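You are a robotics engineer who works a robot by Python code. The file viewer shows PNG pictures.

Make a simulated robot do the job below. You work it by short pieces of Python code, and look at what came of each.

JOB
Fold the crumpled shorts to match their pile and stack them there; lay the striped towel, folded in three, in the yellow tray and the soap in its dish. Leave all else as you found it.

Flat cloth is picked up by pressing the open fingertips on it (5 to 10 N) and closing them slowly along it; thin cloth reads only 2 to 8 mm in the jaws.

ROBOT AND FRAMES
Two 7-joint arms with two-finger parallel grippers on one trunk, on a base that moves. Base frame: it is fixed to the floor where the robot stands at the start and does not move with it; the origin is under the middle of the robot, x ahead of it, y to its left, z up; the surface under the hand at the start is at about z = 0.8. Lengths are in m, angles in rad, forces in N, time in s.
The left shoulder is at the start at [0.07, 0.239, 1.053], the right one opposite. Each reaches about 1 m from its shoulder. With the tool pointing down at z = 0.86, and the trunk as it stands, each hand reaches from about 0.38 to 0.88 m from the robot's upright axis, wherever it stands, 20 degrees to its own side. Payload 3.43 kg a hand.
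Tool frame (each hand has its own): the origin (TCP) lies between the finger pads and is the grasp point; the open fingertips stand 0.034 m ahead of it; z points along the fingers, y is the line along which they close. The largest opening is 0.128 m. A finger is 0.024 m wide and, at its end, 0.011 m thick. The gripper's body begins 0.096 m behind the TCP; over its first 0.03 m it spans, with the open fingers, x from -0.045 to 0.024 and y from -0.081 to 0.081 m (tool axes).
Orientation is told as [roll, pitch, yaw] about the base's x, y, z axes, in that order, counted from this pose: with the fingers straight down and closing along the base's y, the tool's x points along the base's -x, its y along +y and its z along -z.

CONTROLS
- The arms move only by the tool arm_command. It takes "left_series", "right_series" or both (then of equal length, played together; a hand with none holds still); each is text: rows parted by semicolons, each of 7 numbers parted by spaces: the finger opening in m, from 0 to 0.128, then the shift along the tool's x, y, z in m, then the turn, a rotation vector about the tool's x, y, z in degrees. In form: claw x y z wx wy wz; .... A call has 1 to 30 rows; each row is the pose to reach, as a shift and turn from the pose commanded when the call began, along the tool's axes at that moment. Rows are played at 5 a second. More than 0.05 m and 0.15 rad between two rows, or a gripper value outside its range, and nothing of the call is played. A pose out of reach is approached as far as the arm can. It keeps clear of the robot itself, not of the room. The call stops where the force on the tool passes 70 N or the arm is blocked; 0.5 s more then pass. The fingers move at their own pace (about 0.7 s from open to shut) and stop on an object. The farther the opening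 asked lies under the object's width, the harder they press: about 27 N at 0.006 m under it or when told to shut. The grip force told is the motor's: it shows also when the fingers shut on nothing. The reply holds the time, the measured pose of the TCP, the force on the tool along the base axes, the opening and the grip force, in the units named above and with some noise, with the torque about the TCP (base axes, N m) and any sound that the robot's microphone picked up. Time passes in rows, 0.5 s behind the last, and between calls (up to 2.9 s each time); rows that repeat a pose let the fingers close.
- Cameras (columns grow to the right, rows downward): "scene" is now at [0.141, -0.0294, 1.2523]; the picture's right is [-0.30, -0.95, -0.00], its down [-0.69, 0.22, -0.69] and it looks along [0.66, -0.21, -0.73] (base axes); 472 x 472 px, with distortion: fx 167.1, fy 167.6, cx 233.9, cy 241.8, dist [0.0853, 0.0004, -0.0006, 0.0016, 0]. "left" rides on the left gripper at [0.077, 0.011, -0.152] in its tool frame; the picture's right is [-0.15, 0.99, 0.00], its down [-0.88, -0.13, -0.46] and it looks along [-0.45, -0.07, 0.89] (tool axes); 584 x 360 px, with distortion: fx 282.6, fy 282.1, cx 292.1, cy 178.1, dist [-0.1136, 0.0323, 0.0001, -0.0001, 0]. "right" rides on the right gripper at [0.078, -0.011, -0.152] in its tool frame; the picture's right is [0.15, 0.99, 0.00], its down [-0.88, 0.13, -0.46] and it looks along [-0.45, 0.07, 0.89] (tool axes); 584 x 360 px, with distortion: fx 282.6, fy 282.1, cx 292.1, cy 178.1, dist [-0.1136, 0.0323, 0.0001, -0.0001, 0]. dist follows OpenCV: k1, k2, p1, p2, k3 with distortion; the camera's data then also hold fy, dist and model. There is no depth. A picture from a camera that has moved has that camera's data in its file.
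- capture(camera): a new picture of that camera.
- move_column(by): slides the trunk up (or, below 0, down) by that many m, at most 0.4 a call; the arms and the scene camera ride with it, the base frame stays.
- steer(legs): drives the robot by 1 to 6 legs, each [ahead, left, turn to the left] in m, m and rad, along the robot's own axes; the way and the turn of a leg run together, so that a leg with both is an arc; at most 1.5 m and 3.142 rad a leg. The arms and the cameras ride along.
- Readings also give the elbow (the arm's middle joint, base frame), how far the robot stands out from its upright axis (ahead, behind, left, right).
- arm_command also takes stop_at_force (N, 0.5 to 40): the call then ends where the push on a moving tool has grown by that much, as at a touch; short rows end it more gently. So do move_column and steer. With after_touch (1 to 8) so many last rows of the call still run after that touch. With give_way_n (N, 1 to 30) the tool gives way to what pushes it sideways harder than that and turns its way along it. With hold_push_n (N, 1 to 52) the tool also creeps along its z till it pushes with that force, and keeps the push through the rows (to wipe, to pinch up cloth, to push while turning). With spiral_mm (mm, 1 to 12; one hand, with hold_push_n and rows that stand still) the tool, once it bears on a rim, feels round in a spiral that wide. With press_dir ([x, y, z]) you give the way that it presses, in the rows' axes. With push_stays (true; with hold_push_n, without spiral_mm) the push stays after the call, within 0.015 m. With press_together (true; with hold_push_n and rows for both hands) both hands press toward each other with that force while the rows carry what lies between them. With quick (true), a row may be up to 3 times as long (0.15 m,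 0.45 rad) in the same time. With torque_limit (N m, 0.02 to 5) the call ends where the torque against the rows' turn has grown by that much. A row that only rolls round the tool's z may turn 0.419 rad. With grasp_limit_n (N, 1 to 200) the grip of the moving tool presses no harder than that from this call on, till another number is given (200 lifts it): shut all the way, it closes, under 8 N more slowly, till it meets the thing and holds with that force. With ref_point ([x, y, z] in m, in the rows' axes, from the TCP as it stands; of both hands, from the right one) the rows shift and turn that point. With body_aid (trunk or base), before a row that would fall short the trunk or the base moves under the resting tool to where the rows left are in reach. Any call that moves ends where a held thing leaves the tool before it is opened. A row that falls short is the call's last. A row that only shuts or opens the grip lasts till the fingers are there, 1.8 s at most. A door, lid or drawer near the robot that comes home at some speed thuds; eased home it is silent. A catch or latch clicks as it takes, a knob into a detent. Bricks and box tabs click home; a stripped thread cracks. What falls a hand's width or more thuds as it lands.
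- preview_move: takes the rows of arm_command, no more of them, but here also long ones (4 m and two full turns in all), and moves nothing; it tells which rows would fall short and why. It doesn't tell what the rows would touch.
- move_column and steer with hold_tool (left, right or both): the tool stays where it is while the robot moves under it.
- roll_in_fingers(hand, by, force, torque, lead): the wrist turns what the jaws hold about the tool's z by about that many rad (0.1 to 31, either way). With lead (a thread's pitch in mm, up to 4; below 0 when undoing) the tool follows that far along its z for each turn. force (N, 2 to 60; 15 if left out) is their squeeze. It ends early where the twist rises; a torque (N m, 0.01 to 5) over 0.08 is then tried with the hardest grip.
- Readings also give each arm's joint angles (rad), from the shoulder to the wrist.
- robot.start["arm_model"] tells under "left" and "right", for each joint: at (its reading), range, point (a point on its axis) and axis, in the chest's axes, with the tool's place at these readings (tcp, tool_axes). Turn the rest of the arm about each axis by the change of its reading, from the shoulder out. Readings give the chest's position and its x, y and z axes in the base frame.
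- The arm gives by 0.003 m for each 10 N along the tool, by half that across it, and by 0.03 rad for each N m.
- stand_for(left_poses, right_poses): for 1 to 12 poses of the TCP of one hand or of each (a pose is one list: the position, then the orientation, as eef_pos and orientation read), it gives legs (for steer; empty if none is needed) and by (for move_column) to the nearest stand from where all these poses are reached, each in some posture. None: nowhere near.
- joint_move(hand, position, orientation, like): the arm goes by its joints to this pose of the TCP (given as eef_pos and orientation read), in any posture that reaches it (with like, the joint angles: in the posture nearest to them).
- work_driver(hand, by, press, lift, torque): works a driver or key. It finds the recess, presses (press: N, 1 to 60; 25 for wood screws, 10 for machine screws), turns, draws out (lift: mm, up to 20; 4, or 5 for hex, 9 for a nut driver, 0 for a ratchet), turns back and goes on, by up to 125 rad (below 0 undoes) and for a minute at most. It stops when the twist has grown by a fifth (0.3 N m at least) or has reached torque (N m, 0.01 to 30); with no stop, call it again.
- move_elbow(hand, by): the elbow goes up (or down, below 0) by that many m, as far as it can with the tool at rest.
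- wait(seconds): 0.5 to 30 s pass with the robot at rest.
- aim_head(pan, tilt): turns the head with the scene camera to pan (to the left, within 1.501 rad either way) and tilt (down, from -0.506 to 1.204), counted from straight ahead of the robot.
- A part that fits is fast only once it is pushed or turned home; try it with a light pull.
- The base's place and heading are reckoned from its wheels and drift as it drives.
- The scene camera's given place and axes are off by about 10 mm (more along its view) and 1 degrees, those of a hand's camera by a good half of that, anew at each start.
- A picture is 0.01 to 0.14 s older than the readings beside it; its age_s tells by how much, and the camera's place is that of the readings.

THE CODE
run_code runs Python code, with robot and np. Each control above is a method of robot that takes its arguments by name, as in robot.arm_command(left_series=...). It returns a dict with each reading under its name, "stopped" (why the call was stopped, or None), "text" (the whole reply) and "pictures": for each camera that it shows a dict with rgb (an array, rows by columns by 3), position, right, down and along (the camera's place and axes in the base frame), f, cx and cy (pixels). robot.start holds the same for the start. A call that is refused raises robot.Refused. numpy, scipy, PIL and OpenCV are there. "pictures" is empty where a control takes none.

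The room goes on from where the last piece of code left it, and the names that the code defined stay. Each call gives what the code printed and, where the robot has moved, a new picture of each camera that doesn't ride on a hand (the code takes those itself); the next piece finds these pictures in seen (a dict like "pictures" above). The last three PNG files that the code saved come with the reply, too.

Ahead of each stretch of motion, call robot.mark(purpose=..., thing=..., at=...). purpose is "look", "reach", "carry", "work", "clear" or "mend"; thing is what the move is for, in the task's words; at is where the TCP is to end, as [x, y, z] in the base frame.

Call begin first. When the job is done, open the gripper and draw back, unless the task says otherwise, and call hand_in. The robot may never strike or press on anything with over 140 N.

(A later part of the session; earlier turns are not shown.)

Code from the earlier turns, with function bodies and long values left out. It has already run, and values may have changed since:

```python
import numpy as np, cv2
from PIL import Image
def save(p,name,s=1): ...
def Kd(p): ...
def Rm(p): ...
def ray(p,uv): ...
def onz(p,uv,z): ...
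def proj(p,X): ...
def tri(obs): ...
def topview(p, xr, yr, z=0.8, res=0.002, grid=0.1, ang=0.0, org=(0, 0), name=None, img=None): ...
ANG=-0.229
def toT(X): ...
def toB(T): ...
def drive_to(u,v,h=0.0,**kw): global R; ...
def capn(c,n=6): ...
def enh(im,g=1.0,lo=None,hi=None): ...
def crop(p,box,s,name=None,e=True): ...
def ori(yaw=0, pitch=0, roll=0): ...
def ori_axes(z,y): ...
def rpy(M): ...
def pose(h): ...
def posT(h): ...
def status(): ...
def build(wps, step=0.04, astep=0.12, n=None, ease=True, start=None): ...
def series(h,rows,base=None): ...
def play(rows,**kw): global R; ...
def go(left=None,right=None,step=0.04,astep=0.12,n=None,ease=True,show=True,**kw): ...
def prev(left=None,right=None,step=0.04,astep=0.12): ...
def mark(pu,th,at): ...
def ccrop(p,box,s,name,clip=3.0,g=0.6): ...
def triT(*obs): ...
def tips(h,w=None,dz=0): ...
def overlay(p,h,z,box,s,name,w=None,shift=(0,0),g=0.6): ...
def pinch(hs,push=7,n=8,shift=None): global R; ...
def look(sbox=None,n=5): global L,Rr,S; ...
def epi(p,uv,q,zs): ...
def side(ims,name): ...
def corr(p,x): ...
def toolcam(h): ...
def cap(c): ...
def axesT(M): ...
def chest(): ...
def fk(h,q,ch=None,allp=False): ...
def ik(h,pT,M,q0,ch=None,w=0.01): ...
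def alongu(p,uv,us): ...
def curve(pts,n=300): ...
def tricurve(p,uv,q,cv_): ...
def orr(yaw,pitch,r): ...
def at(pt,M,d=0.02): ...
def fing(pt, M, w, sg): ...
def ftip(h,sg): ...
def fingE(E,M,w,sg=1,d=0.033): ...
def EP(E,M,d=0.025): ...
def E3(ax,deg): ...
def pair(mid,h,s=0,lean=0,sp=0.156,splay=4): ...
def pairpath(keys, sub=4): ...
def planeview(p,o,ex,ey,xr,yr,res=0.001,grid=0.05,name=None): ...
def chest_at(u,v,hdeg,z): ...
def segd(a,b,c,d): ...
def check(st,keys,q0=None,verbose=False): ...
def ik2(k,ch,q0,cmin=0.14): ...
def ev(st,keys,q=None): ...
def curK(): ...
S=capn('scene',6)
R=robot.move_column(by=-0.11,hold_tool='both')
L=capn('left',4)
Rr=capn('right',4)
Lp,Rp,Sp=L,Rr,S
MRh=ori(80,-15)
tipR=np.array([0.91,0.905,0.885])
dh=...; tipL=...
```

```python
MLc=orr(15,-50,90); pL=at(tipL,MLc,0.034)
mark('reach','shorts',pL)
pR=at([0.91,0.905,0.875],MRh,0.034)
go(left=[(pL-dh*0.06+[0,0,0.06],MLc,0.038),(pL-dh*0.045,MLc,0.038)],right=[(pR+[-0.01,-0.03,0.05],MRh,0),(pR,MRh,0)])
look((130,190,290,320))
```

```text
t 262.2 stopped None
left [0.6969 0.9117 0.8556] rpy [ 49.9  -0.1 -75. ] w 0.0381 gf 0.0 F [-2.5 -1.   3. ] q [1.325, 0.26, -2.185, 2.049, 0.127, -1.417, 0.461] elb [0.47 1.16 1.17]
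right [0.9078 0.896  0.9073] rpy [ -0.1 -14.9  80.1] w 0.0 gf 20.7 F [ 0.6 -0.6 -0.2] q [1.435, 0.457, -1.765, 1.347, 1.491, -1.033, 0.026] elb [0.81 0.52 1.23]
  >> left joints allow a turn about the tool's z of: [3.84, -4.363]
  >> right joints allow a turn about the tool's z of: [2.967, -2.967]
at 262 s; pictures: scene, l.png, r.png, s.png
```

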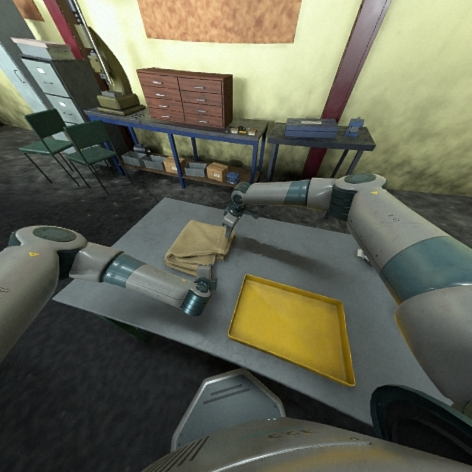

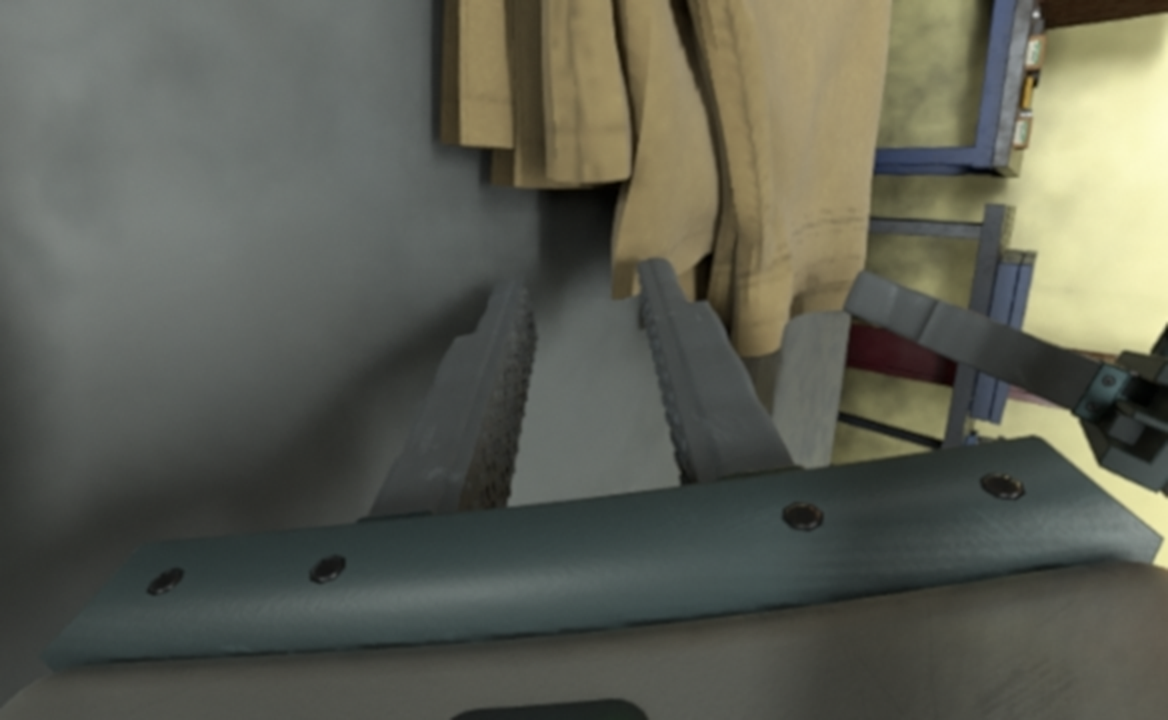

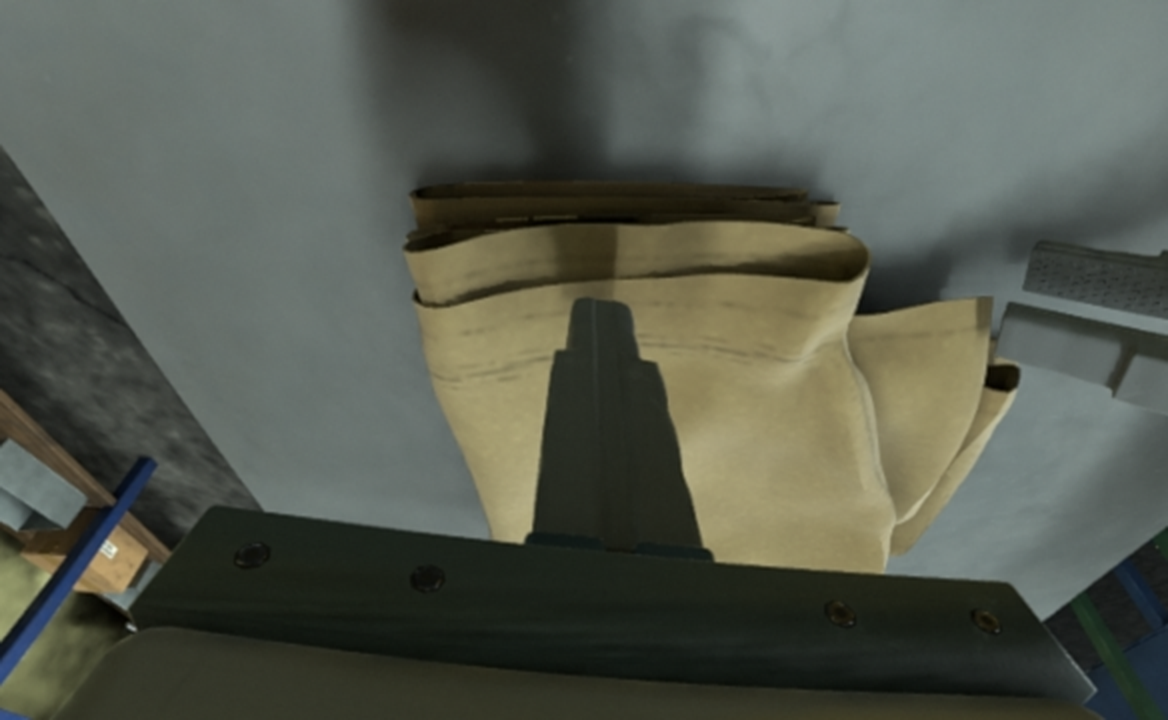

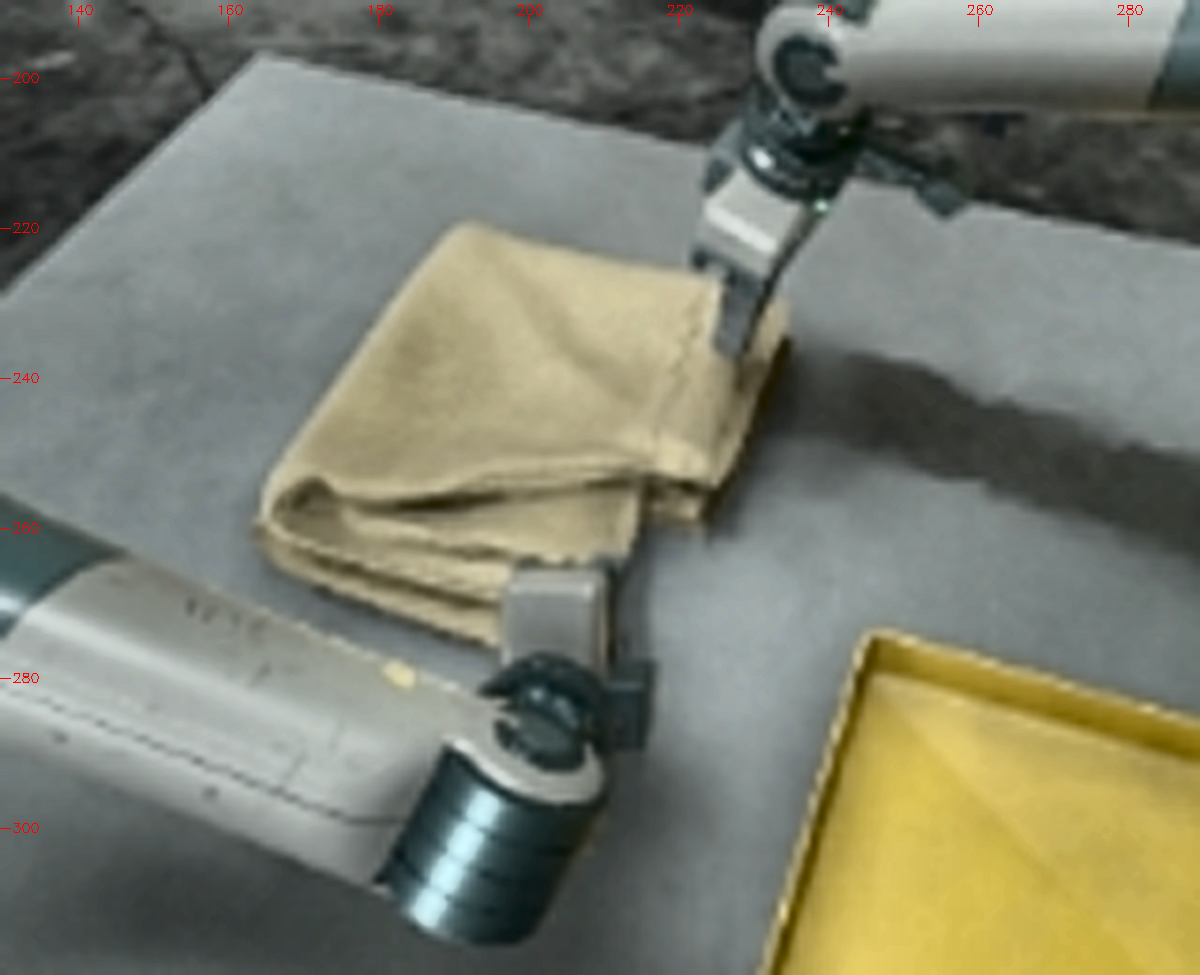

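```python
print('corner',triT((L,(613/2,298/2)),(Rr,(992/2,297/2))))
print('ridge',triT((L,(631/2,178/2)),(Rr,(988/2,390/2))))
print('hem at waist',triT((L,(712/2,250/2)),(Rr,(870/2,314/2))))
print('tips',ftip('left',-1),ftip('left',1))
print('waist top edge',toT(onz(Rr,np.array([[600,278]])/2,0.835)),'lower',toT(onz(Rr,np.array([[600,223]])/2,0.832)))
print('pile hem',toT(onz(L,np.array([[516,187],[610,187]])/2,0.824)),toT(onz(L,np.array([[492,183]])/2,0.81)))
```

```text
corner (array([0.7371, 0.9192, 0.835 ]), array([0.0012, 0.0012]))
ridge (array([0.7271, 0.962 , 0.849 ]), array([0.0019, 0.0019]))
hem at waist (array([0.7937, 0.93  , 0.8407]), array([0.0038, 0.0038]))
tips [0.7068 0.9143 0.8149] [0.7373 0.9225 0.8525]
waist top edge [[0.9102 0.9101 0.835 ]] lower [[0.9097 0.8857 0.832 ]]
pile hem [[0.6987 0.9568 0.824 ]
 [0.7462 0.9578 0.824 ]] [[0.7007 0.9581 0.81  ]]
at 262 s; pictures: none, as the robot has not moved
```

```python
tipL=np.array([0.763,0.933,0.8335]); pL=at(tipL,MLc,0.034)
mark('reach','shorts',pL)
go(left=[(pL,MLc,0.038),(pL,MLc,0.038)],right=[(at([0.91,0.917,0.848],MRh,0.034),MRh,0),(at([0.91,0.917,0.829],MRh,0.034),MRh,0)],step=0.008,stop_at_force=4)
L=capn('left',4);Rr=capn('right',4); save(L,'l.png',2); save(Rr,'r.png',2)
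print(ftip('right',1),ftip('right',-1))
```

```text
t 264.3 stopped stopped in row 6 (left hand): the force on the tool changed by as much as was asked; the commanded pose now lies on the row's line, as far along as the tool got
left [0.7228 0.9207 0.855 ] rpy [ 49.9  -0.1 -75. ] w 0.0381 gf 0.0 F [-2.1 -0.9  2.5] q [1.335, 0.26, -2.162, 1.979, 0.15, -1.346, 0.429] elb [0.47 1.16 1.18]
right [0.9084 0.9039 0.898 ] rpy [ -0.1 -14.9  80.1] w 0.0 gf 21.0 F [-0.1 -0.6  0.8] q [1.417, 0.433, -1.761, 1.311, 1.487, -1.028, 0.016] elb [0.81 0.53 1.23]
  >> left joints allow a turn about the tool's z of: [3.84, -4.363]
  >> right joints allow a turn about the tool's z of: [2.967, -2.967]
  >> stopped in row 6 (left hand): the force on the tool changed by as much as was asked; the commanded pose now lies on the row's line, as far along as the tool got
[0.9046 0.9135 0.8651] [0.9154 0.9116 0.8652]
at 264 s; pictures: scene, l.png, r.png
```

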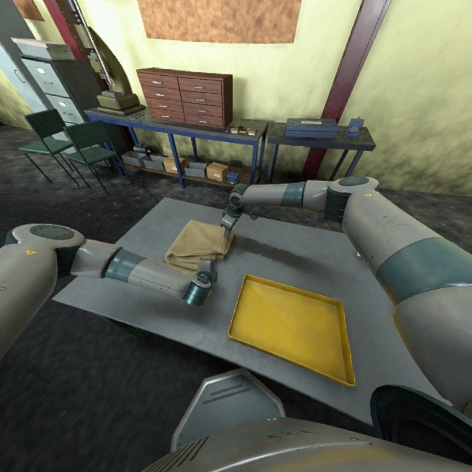

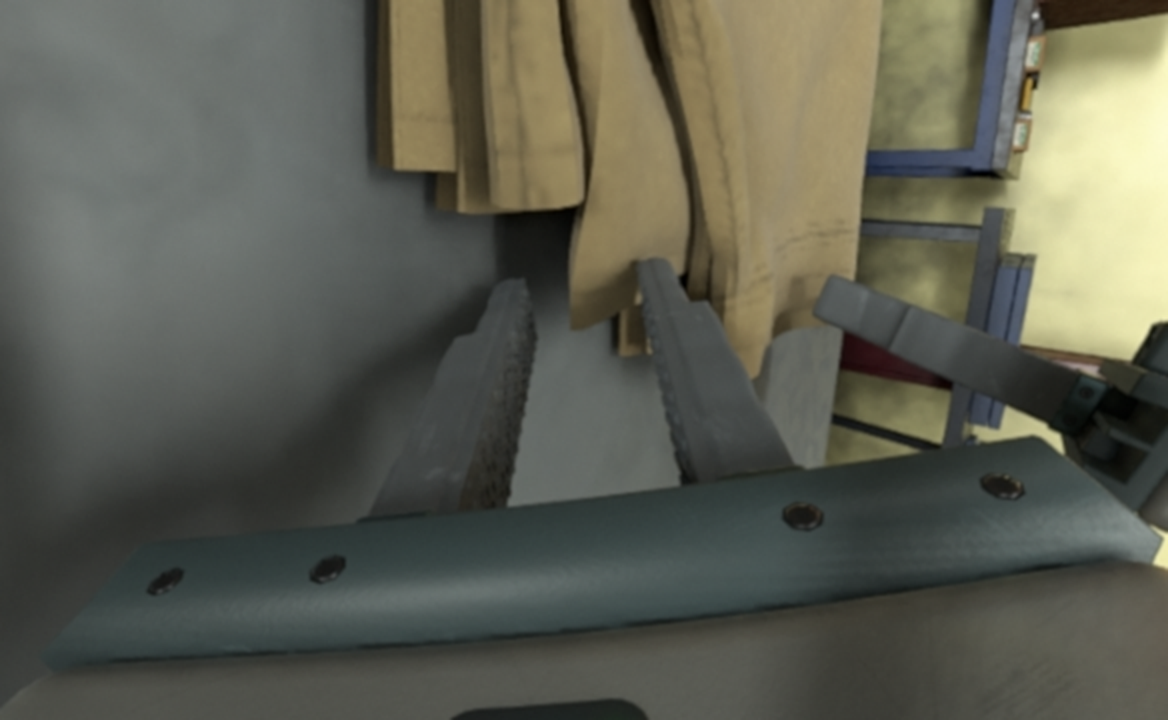

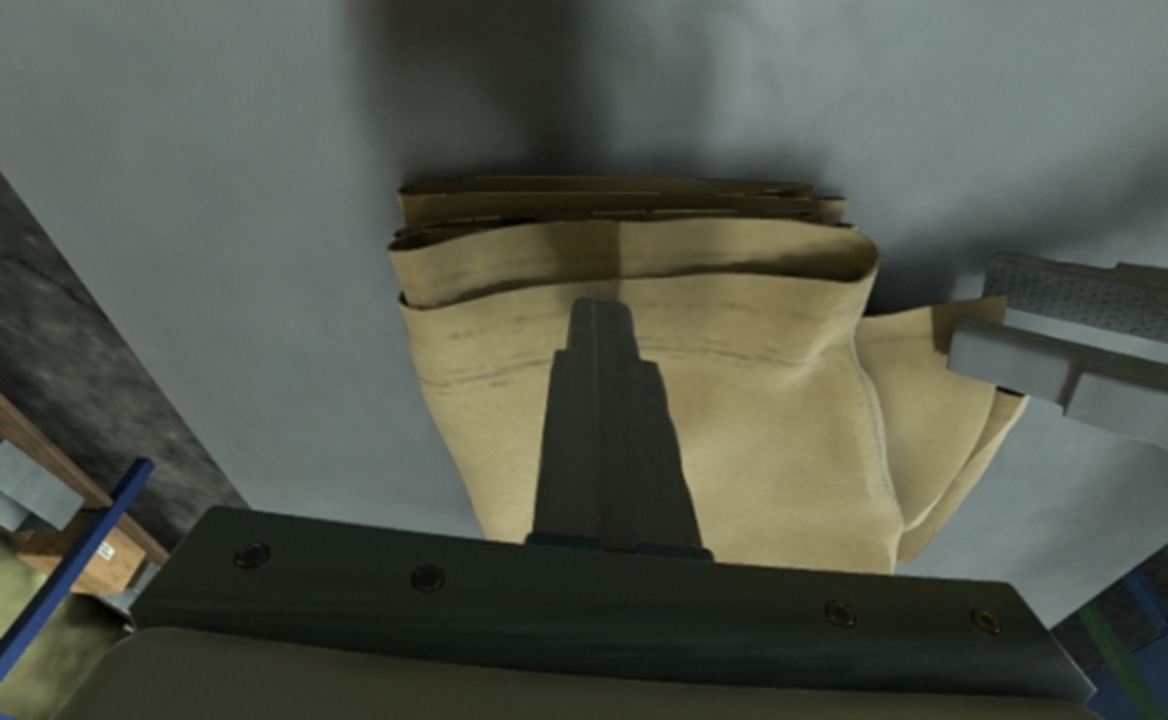

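```python
tipL=np.array([0.763,0.934,0.837]); pL=at(tipL,MLc,0.034)
go(left=[(posT('left')+[0.004,0.001,0.004],MLc,0.038),(pL,MLc,0.038)],right=[(at([0.91,0.916,0.858],MRh,0.034),MRh,0),(at([0.91,0.917,0.845],MRh,0.034),MRh,0)],step=0.008)
go(right=[(at([0.91,0.917,0.828],MRh,0.034),MRh,0)],step=0.003,stop_at_force=3)
L=capn('left',4);Rr=capn('right',4); save(L,'l.png',2); save(Rr,'r.png',2)
print(ftip('right',1),ftip('right',-1))
```

```text
t 265.7 stopped None
left [0.7375 0.9266 0.8595] rpy [ 49.7  -0.3 -75. ] w 0.0385 gf 1.0 F [-3.9 -3.1  2.7] q [1.349, 0.264, -2.147, 1.948, 0.175, -1.302, 0.41] elb [0.47 1.16 1.18]
right [0.9086 0.9095 0.8783] rpy [ -0.1 -14.9  80.1] w 0.0 gf 21.1 F [ 0.3 -0.5  1.5] q [1.386, 0.41, -1.759, 1.267, 1.477, -1.009, 0.0] elb [0.8  0.54 1.21]
  >> left joints allow a turn about the tool's z of: [3.84, -4.363]
  >> right joints allow a turn about the tool's z of: [2.967, -2.967]
t 267.2 stopped stopped in row 5 (right hand): the force on the tool changed by as much as was asked; the commanded pose now lies on the row's line, as far along as the tool got
left [0.737  0.9268 0.86  ] rpy [ 49.8  -0.2 -75. ] w 0.0385 gf 0.2 F [-3.  -1.6  2.8] q [1.349, 0.265, -2.147, 1.951, 0.173, -1.307, 0.41] elb [0.47 1.16 1.18]
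right [0.9093 0.9088 0.8723] rpy [ -0.2 -14.9  80.1] w 0.0 gf 21.2 F [ 1.6 -0.4  3.3] q [1.375, 0.408, -1.756, 1.258, 1.47, -1.004, -0.003] elb [0.8  0.54 1.21]
  >> right joints allow a turn about the tool's z of: [2.967, -2.967]
  >> stopped in row 5 (right hand): the force on the tool changed by as much as was asked; the commanded pose now lies on the row's line, as far along as the tool got
[0.9055 0.9184 0.8394] [0.9163 0.9165 0.8395]
at 268 s; pictures: scene, l.png, r.png
```

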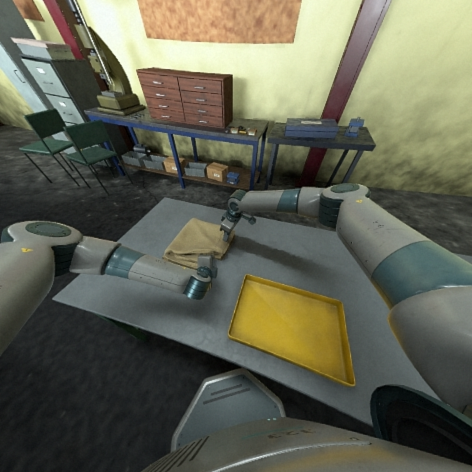

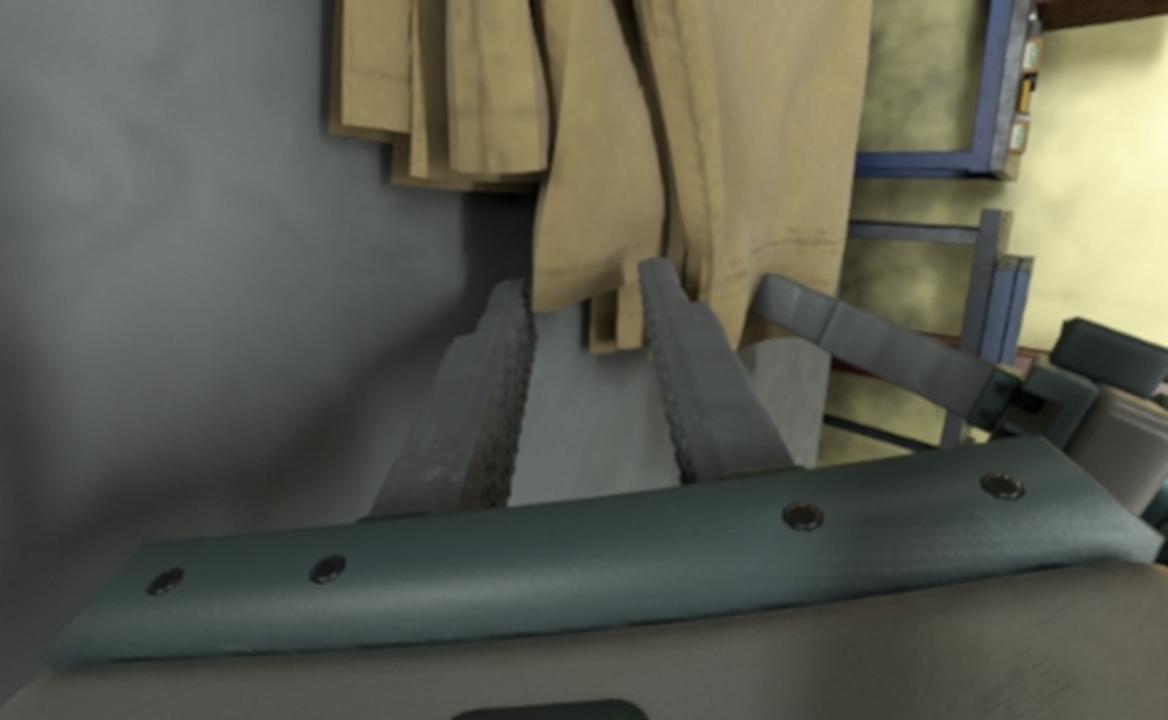

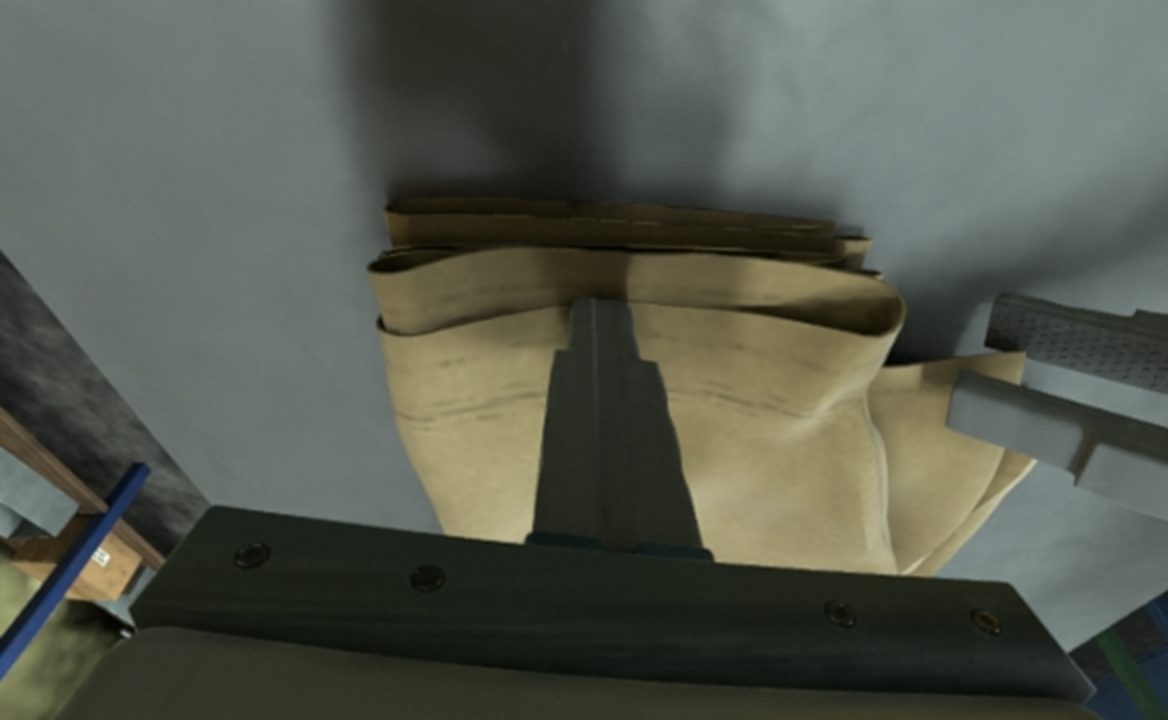

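```python
print('corner',triT((L,(533/2,312/2)),(Rr,(1025/2,352/2))))
print('pile hem corner',toT(onz(L,np.array([[343,124]])/2,0.8146+0.004)))
print('pile waist',toT(onz(Rr,np.array([[386,208],[868,238]])/2,0.814)))
print('tips',ftip('left',-1),ftip('left',1))
S=capn('scene',8)
a=topview(S,(0.6,1.1),(0.75,1.3),z=0.83,res=0.0007,grid=0.05,ang=ANG)
b=topview(Sp,(0.6,1.1),(0.75,1.3),z=0.83,res=0.0007,grid=0.05,ang=ANG)
Image.fromarray(np.hstack([b,a])).save('t1.png')
```

```text
corner (array([0.7413, 0.9338, 0.8346]), array([0.0016, 0.0016]))
pile hem corner [[0.6873 0.9873 0.8186]]
pile waist [[0.9892 0.881  0.814 ]
 [0.8103 0.8964 0.814 ]]
tips [0.7466 0.9292 0.8191] [0.7775 0.9376 0.857 ]
at 269 s; pictures: t1.png
```

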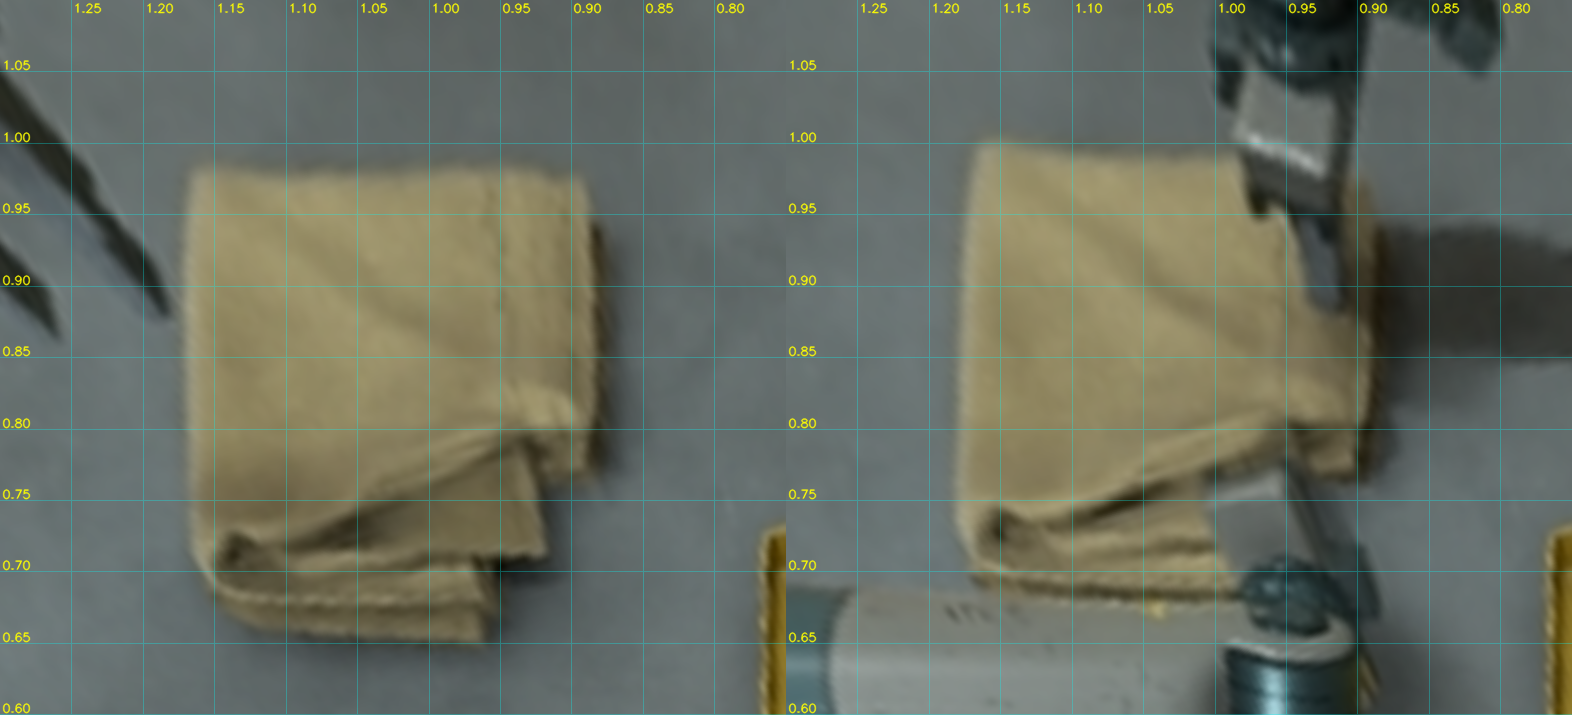

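```python
p0=posT('left'); mark('reach','shorts',p0+[-0.003,0.006,0.01])
rows={'left':[(toB(p0+np.array(d)),MLc,g) for d,g in (((-0.003,0,0.008),0.030),((-0.003,0.002,0.010),0.018),((-0.003,0.006,0.010),0.008),((-0.003,0.006,0.010),0.0),((-0.003,0.006,0.010),0.0))]}
play(rows); status()
L=capn('left',4);Rr=capn('right',4); save(L,'l.png',2); save(Rr,'r.png',2)
```

```text
t 270.6 stopped None
left [0.7342 0.9332 0.8699] rpy [ 50.2  -0.1 -75. ] w 0.0024 gf 26.9 F [-2.6 -1.1  2.7] q [1.363, 0.284, -2.142, 1.977, 0.171, -1.314, 0.401] elb [0.47 1.17 1.19]
right [0.909  0.9091 0.8724] rpy [ -0.2 -15.   80.1] w 0.0 gf 20.7 F [ 1.5 -0.3  3.4] q [1.375, 0.408, -1.756, 1.26, 1.468, -1.004, -0.003] elb [0.8  0.54 1.21]
  >> left joints allow a turn about the tool's z of: [3.84, -4.363]
at 271 s; pictures: scene, l.png, r.png
```

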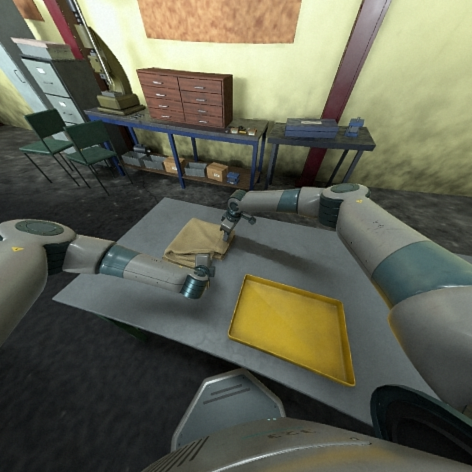

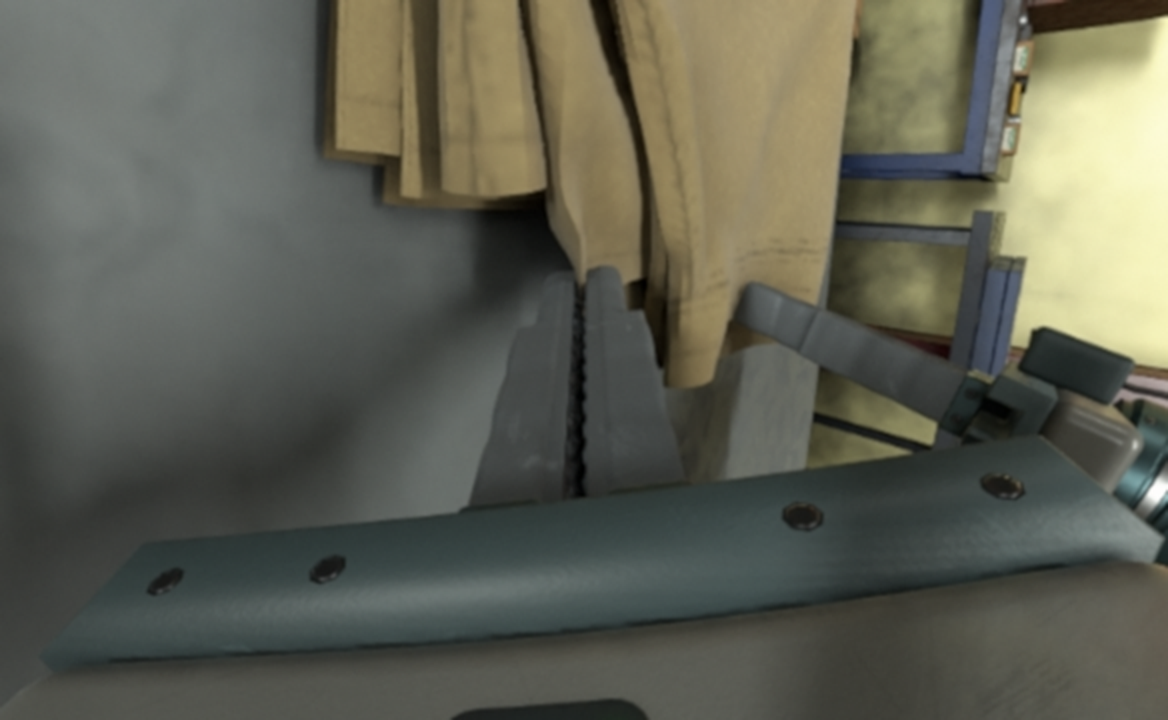

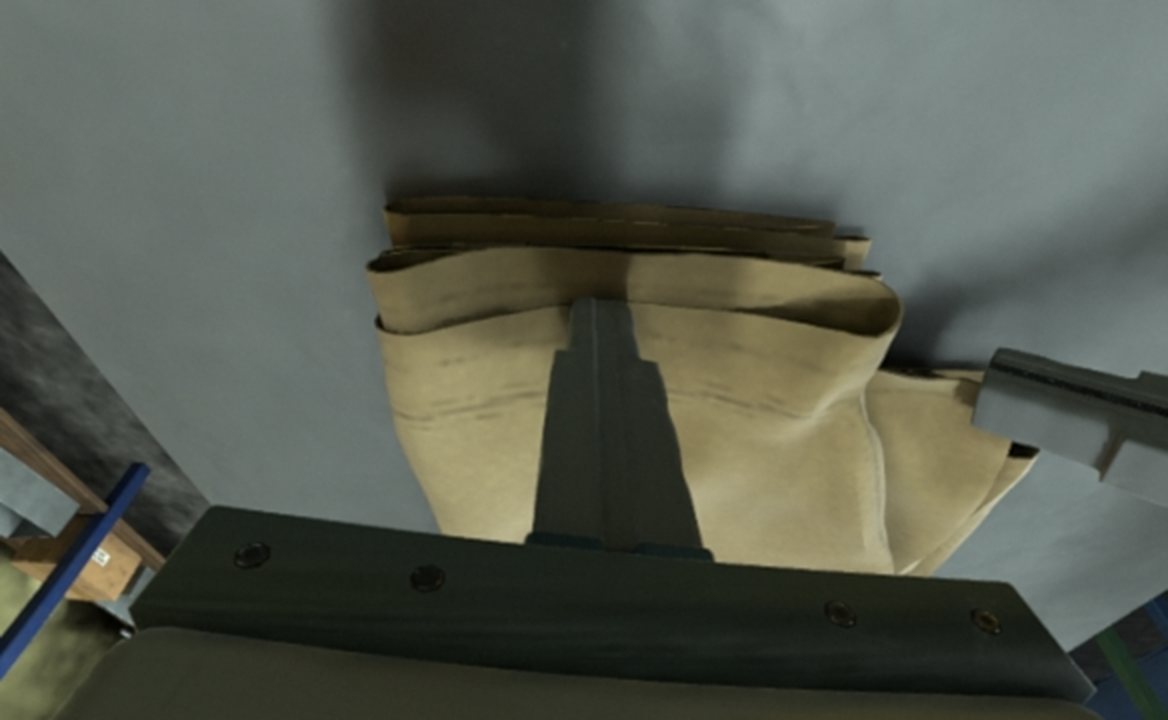

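```python
t0=posT('left')+axesT(MLc)[:,2]*0.034; print(t0)
M2=orr(9,-50,90); t1=t0+[-0.012,0.006,0.016]; t2=t0+[-0.04,0.033,0.017]
mark('work','shorts',at(t2,M2,0.034))
go(left=[(at(t1,MLc,0.034),MLc,0),(at(t2,M2,0.034),M2,0)],step=0.006)
look((130,190,290,320))
```

```text
[0.7594 0.94   0.848 ]
t 273.6 stopped None
left [0.6939 0.9687 0.8873] rpy [ 49.7  -0.1 -80.9] w 0.0024 gf 27.4 F [-0.6 -1.1  2.9] q [1.424, 0.438, -2.203, 2.121, 0.093, -1.222, 0.358] elb [0.42 1.21 1.22]
right [0.9088 0.9092 0.8724] rpy [ -0.2 -14.9  80.1] w 0.0 gf 20.8 F [ 0.9 -0.1  3.7] q [1.375, 0.408, -1.756, 1.26, 1.47, -1.004, -0.003] elb [0.8  0.54 1.21]
  >> left joints allow a turn about the tool's z of: [3.665, -4.712]
at 274 s; pictures: scene, l.png, r.png, s.png
```

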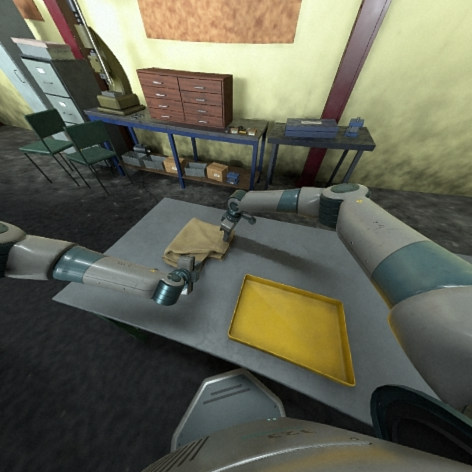

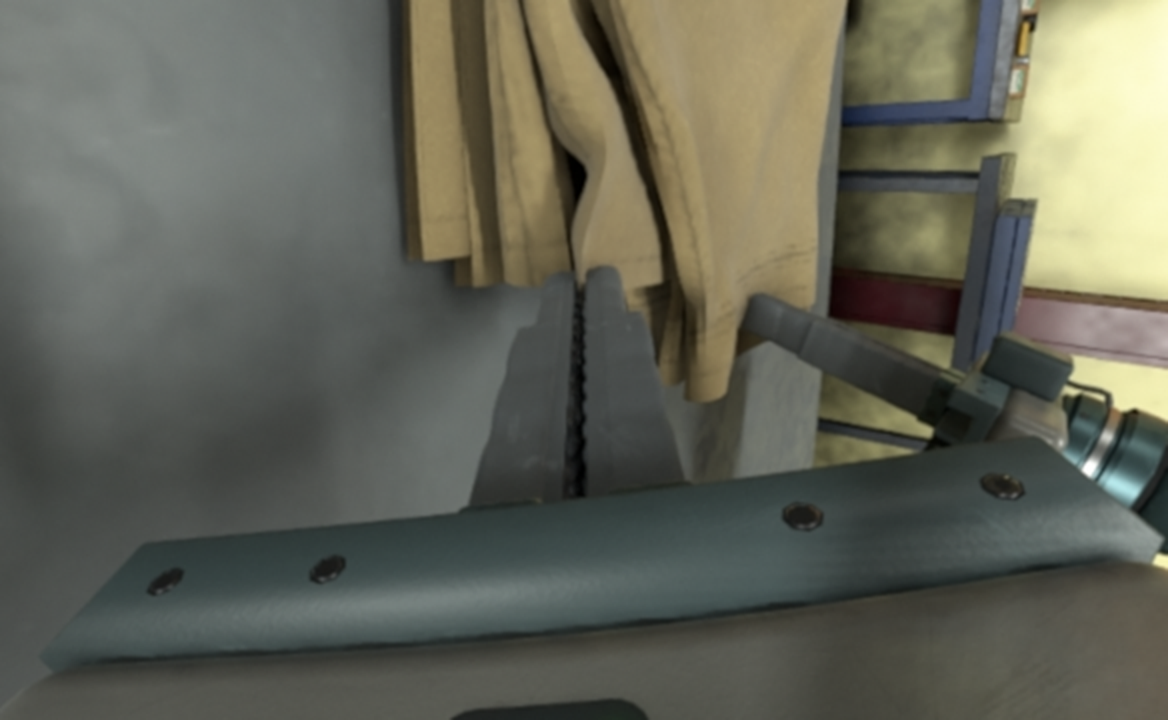

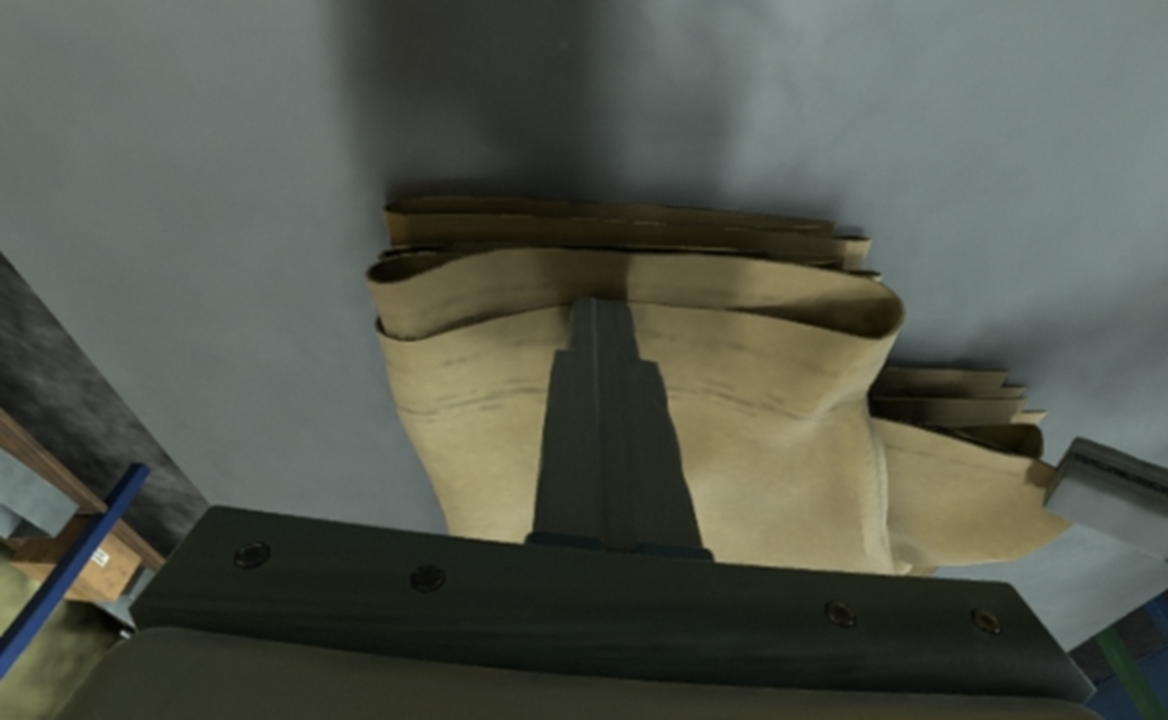

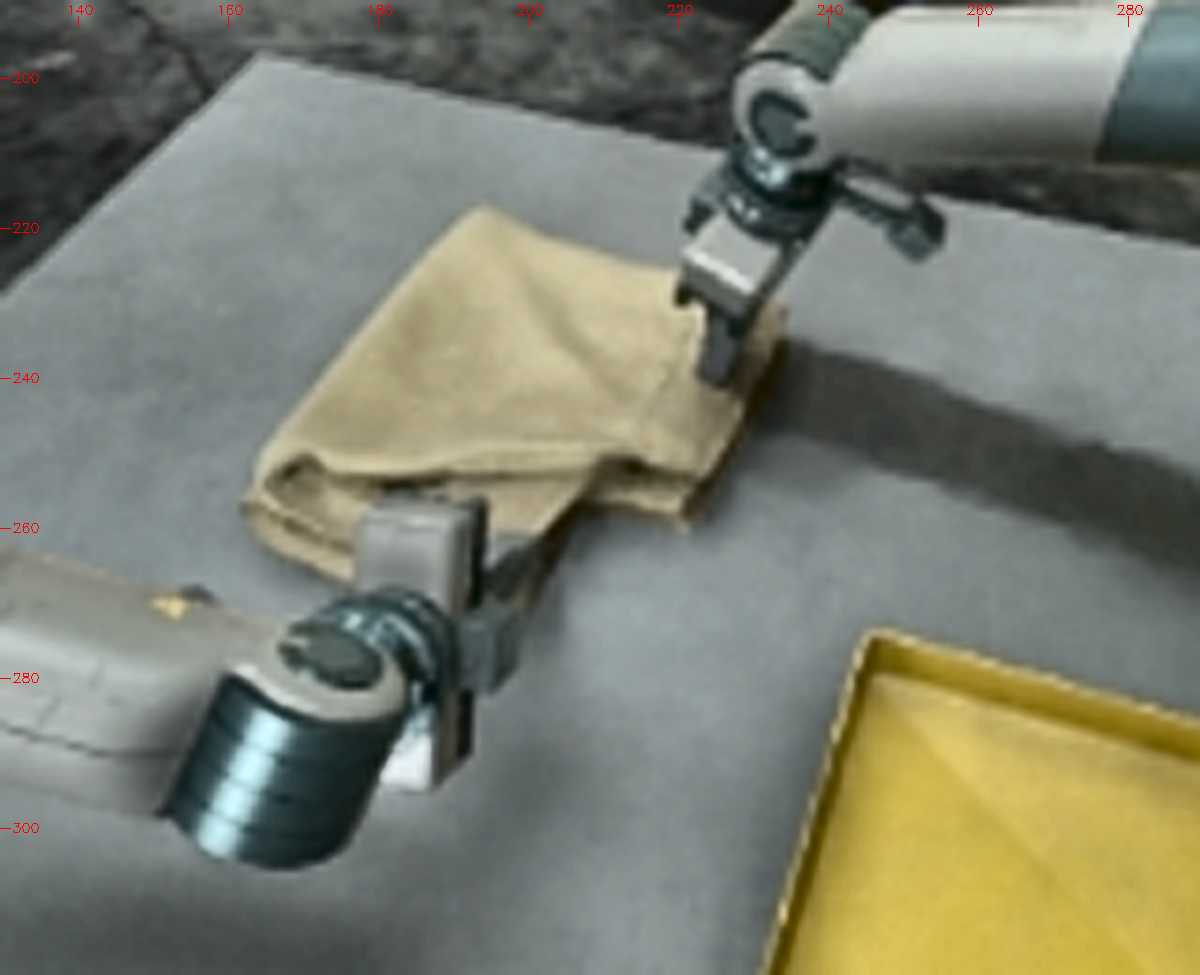

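```python
p0=posT('left'); pr0=posT('right'); MR0=pose('right')[1]
mark('clear','shorts',[0.66,1.06,1.10])
rows={'left':[(toB(p0+np.array(d)),M2,g) for d,g in (((0.002,0,0.004),0.02),((0.002,0,0.004),0.02),((-0.008,-0.001,0.005),0.022),((-0.022,-0.003,0.008),0.024))],
      'right':[(toB(pr0),MR0,0)]*4}
r2=build(dict(left=[(p0+[-0.05,0,0.04],M2,0.03),((0.66,1.06,1.10),ori(20,-8),0.04)],right=[(pr0+[0,-0.008,0.04],MR0,0.0),((0.80,0.70,1.10),ori(29,-10),0.04)]),start={h:rows[h][-1] for h in rows})
for h in rows: rows[h]+=r2[h]
print(len(rows['left']), robot.preview_move(**{h+'_series':series(h,rows[h]) for h in rows})['text'])
play(rows); status()
look((130,190,290,320))
a=topview(L,(0.62,1.08),(0.8,1.28),z=0.84,res=0.0007,grid=0.05,ang=ANG);b=topview(Rr,(0.62,1.08),(0.8,1.28),z=0.84,res=0.0007,grid=0.05,ang=ANG)
Image.fromarray(np.hstack([a,b])).save('t1.png')
```

```text
22 every row is in reach
t 278.6 stopped None
left [0.6602 1.0594 1.0997] rpy [ 0.1 -8.2 20. ] w 0.0395 gf 0.0 F [-0.1 -0.2  0.2] q [1.613, 0.63, -1.503, 1.927, 1.499, -1.587, 1.136] elb [0.36 1.26 1.31]
right [0.7999 0.6986 1.0989] rpy [  0.6 -10.   28.9] w 0.0388 gf 0.0 F [ 0.3  0.2 -0.6] q [1.785, 0.881, -1.719, 2.157, 1.525, -1.449, 1.279] elb [0.79 0.34 1.35]
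  >> left joints allow a turn about the tool's z of: [4.014, -1.92]
  >> right joints allow a turn about the tool's z of: [1.745, -4.189]
at 279 s; pictures: scene, r.png, s.png, t1.png
```

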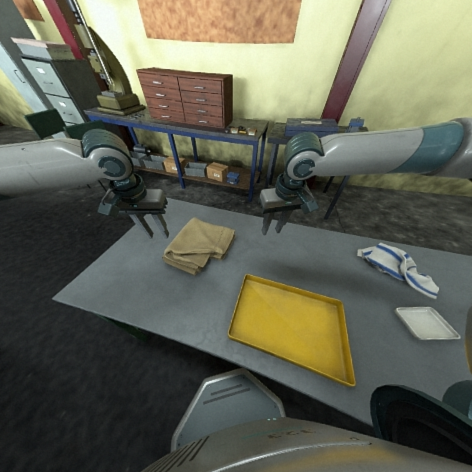

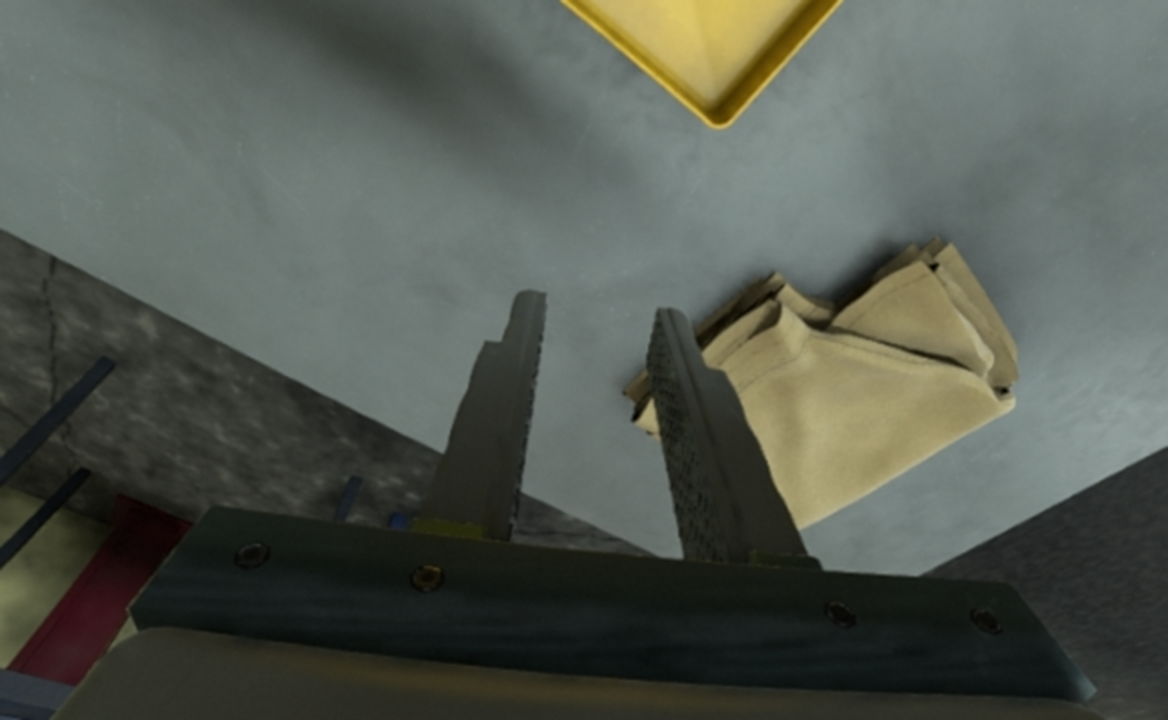

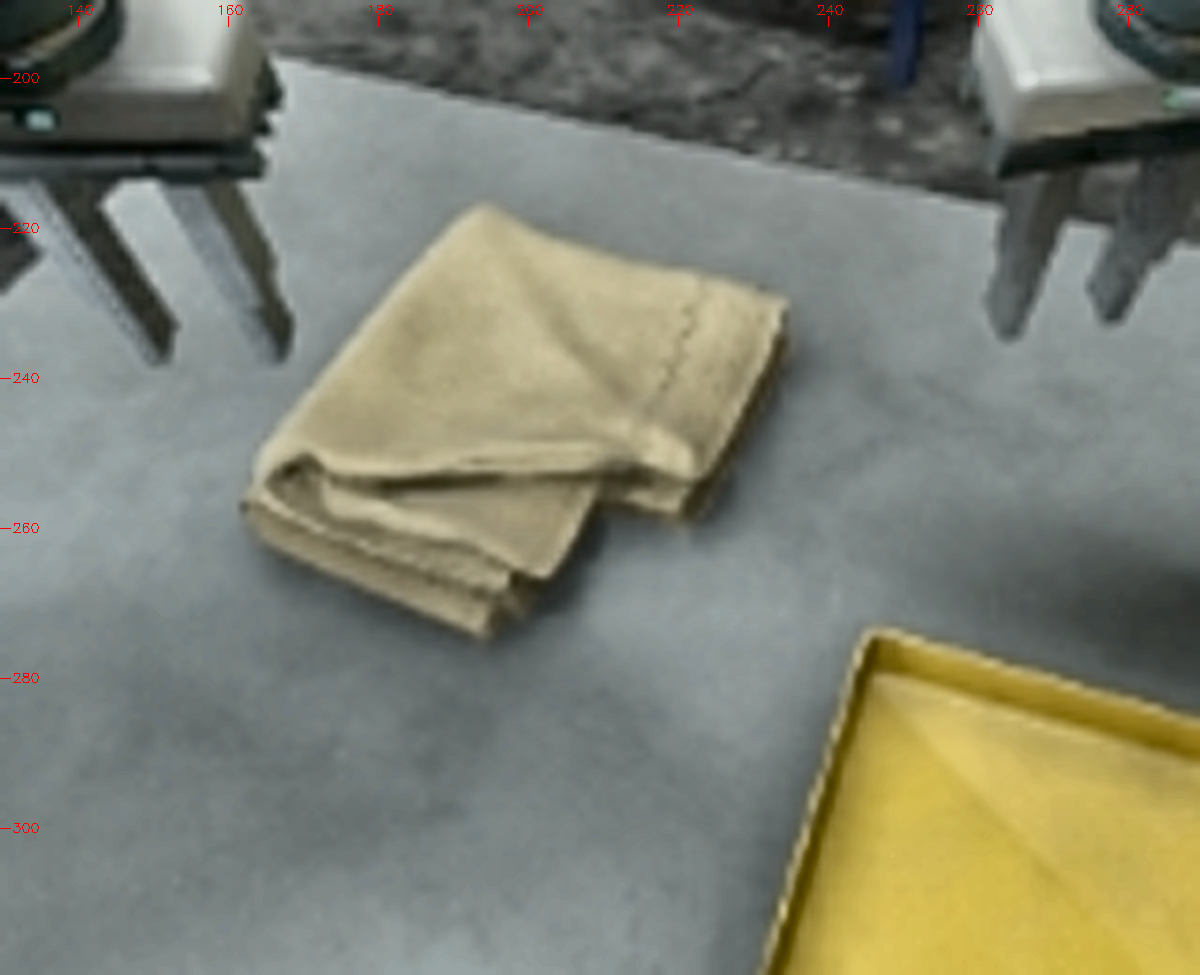

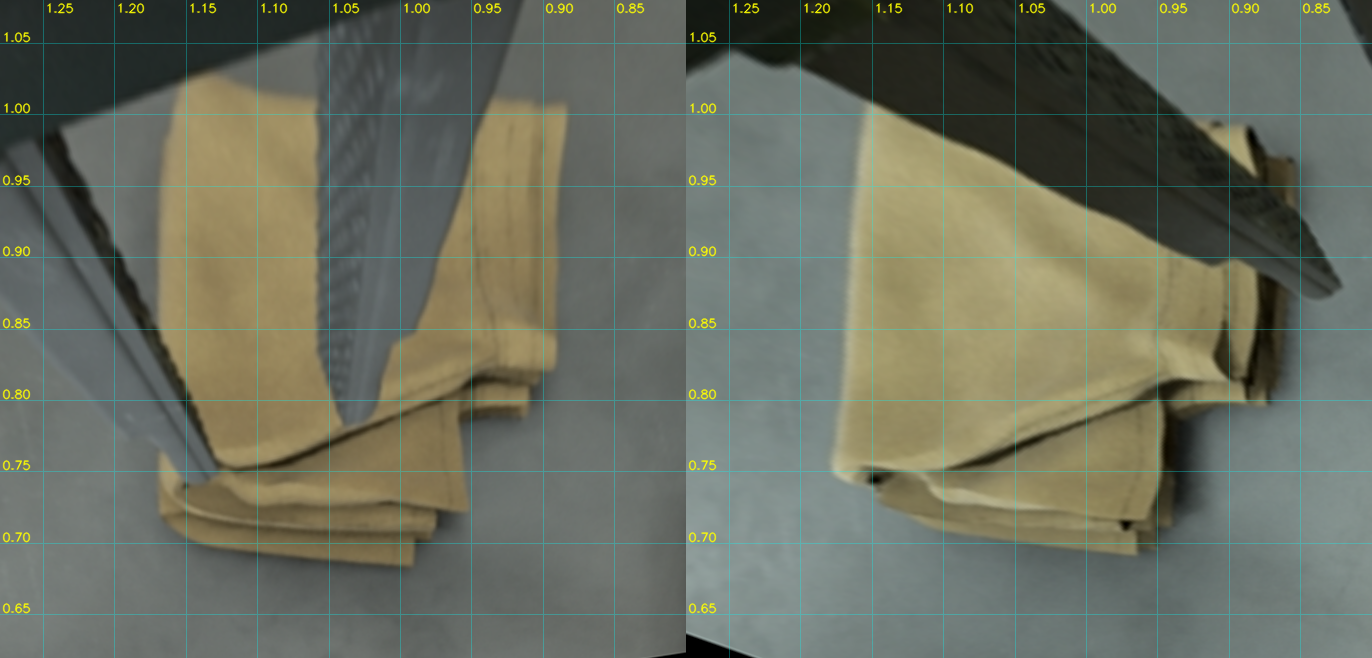

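```python
mark('reach','striped towel',[0.85,0.15,1.1])
drive_to(0.215,0.20,0.0)
R=robot.aim_head(pan=0.0,tilt=0.75); status()
look()
```

```text
base [0.2168 0.2095] 0.006000000000000005 None
t 283.2 stopped None
left [0.8117 0.3591 1.1001] rpy [ 0.2 -8.2 -8.8] w 0.0395 gf 0.1 F [-0.3  0.1  0.1] q [1.613, 0.632, -1.503, 1.929, 1.499, -1.587, 1.136] elb [0.65 0.68 1.31]
right [ 0.7616 -0.0247  1.0992] rpy [ 0.3 -9.8  0.2] w 0.0388 gf 0.0 F [-0.4 -0.4  0.7] q [1.785, 0.876, -1.719, 2.154, 1.527, -1.454, 1.279] elb [ 0.58 -0.34  1.35]
at 283 s; pictures: scene, l.png, r.png, s.png
```

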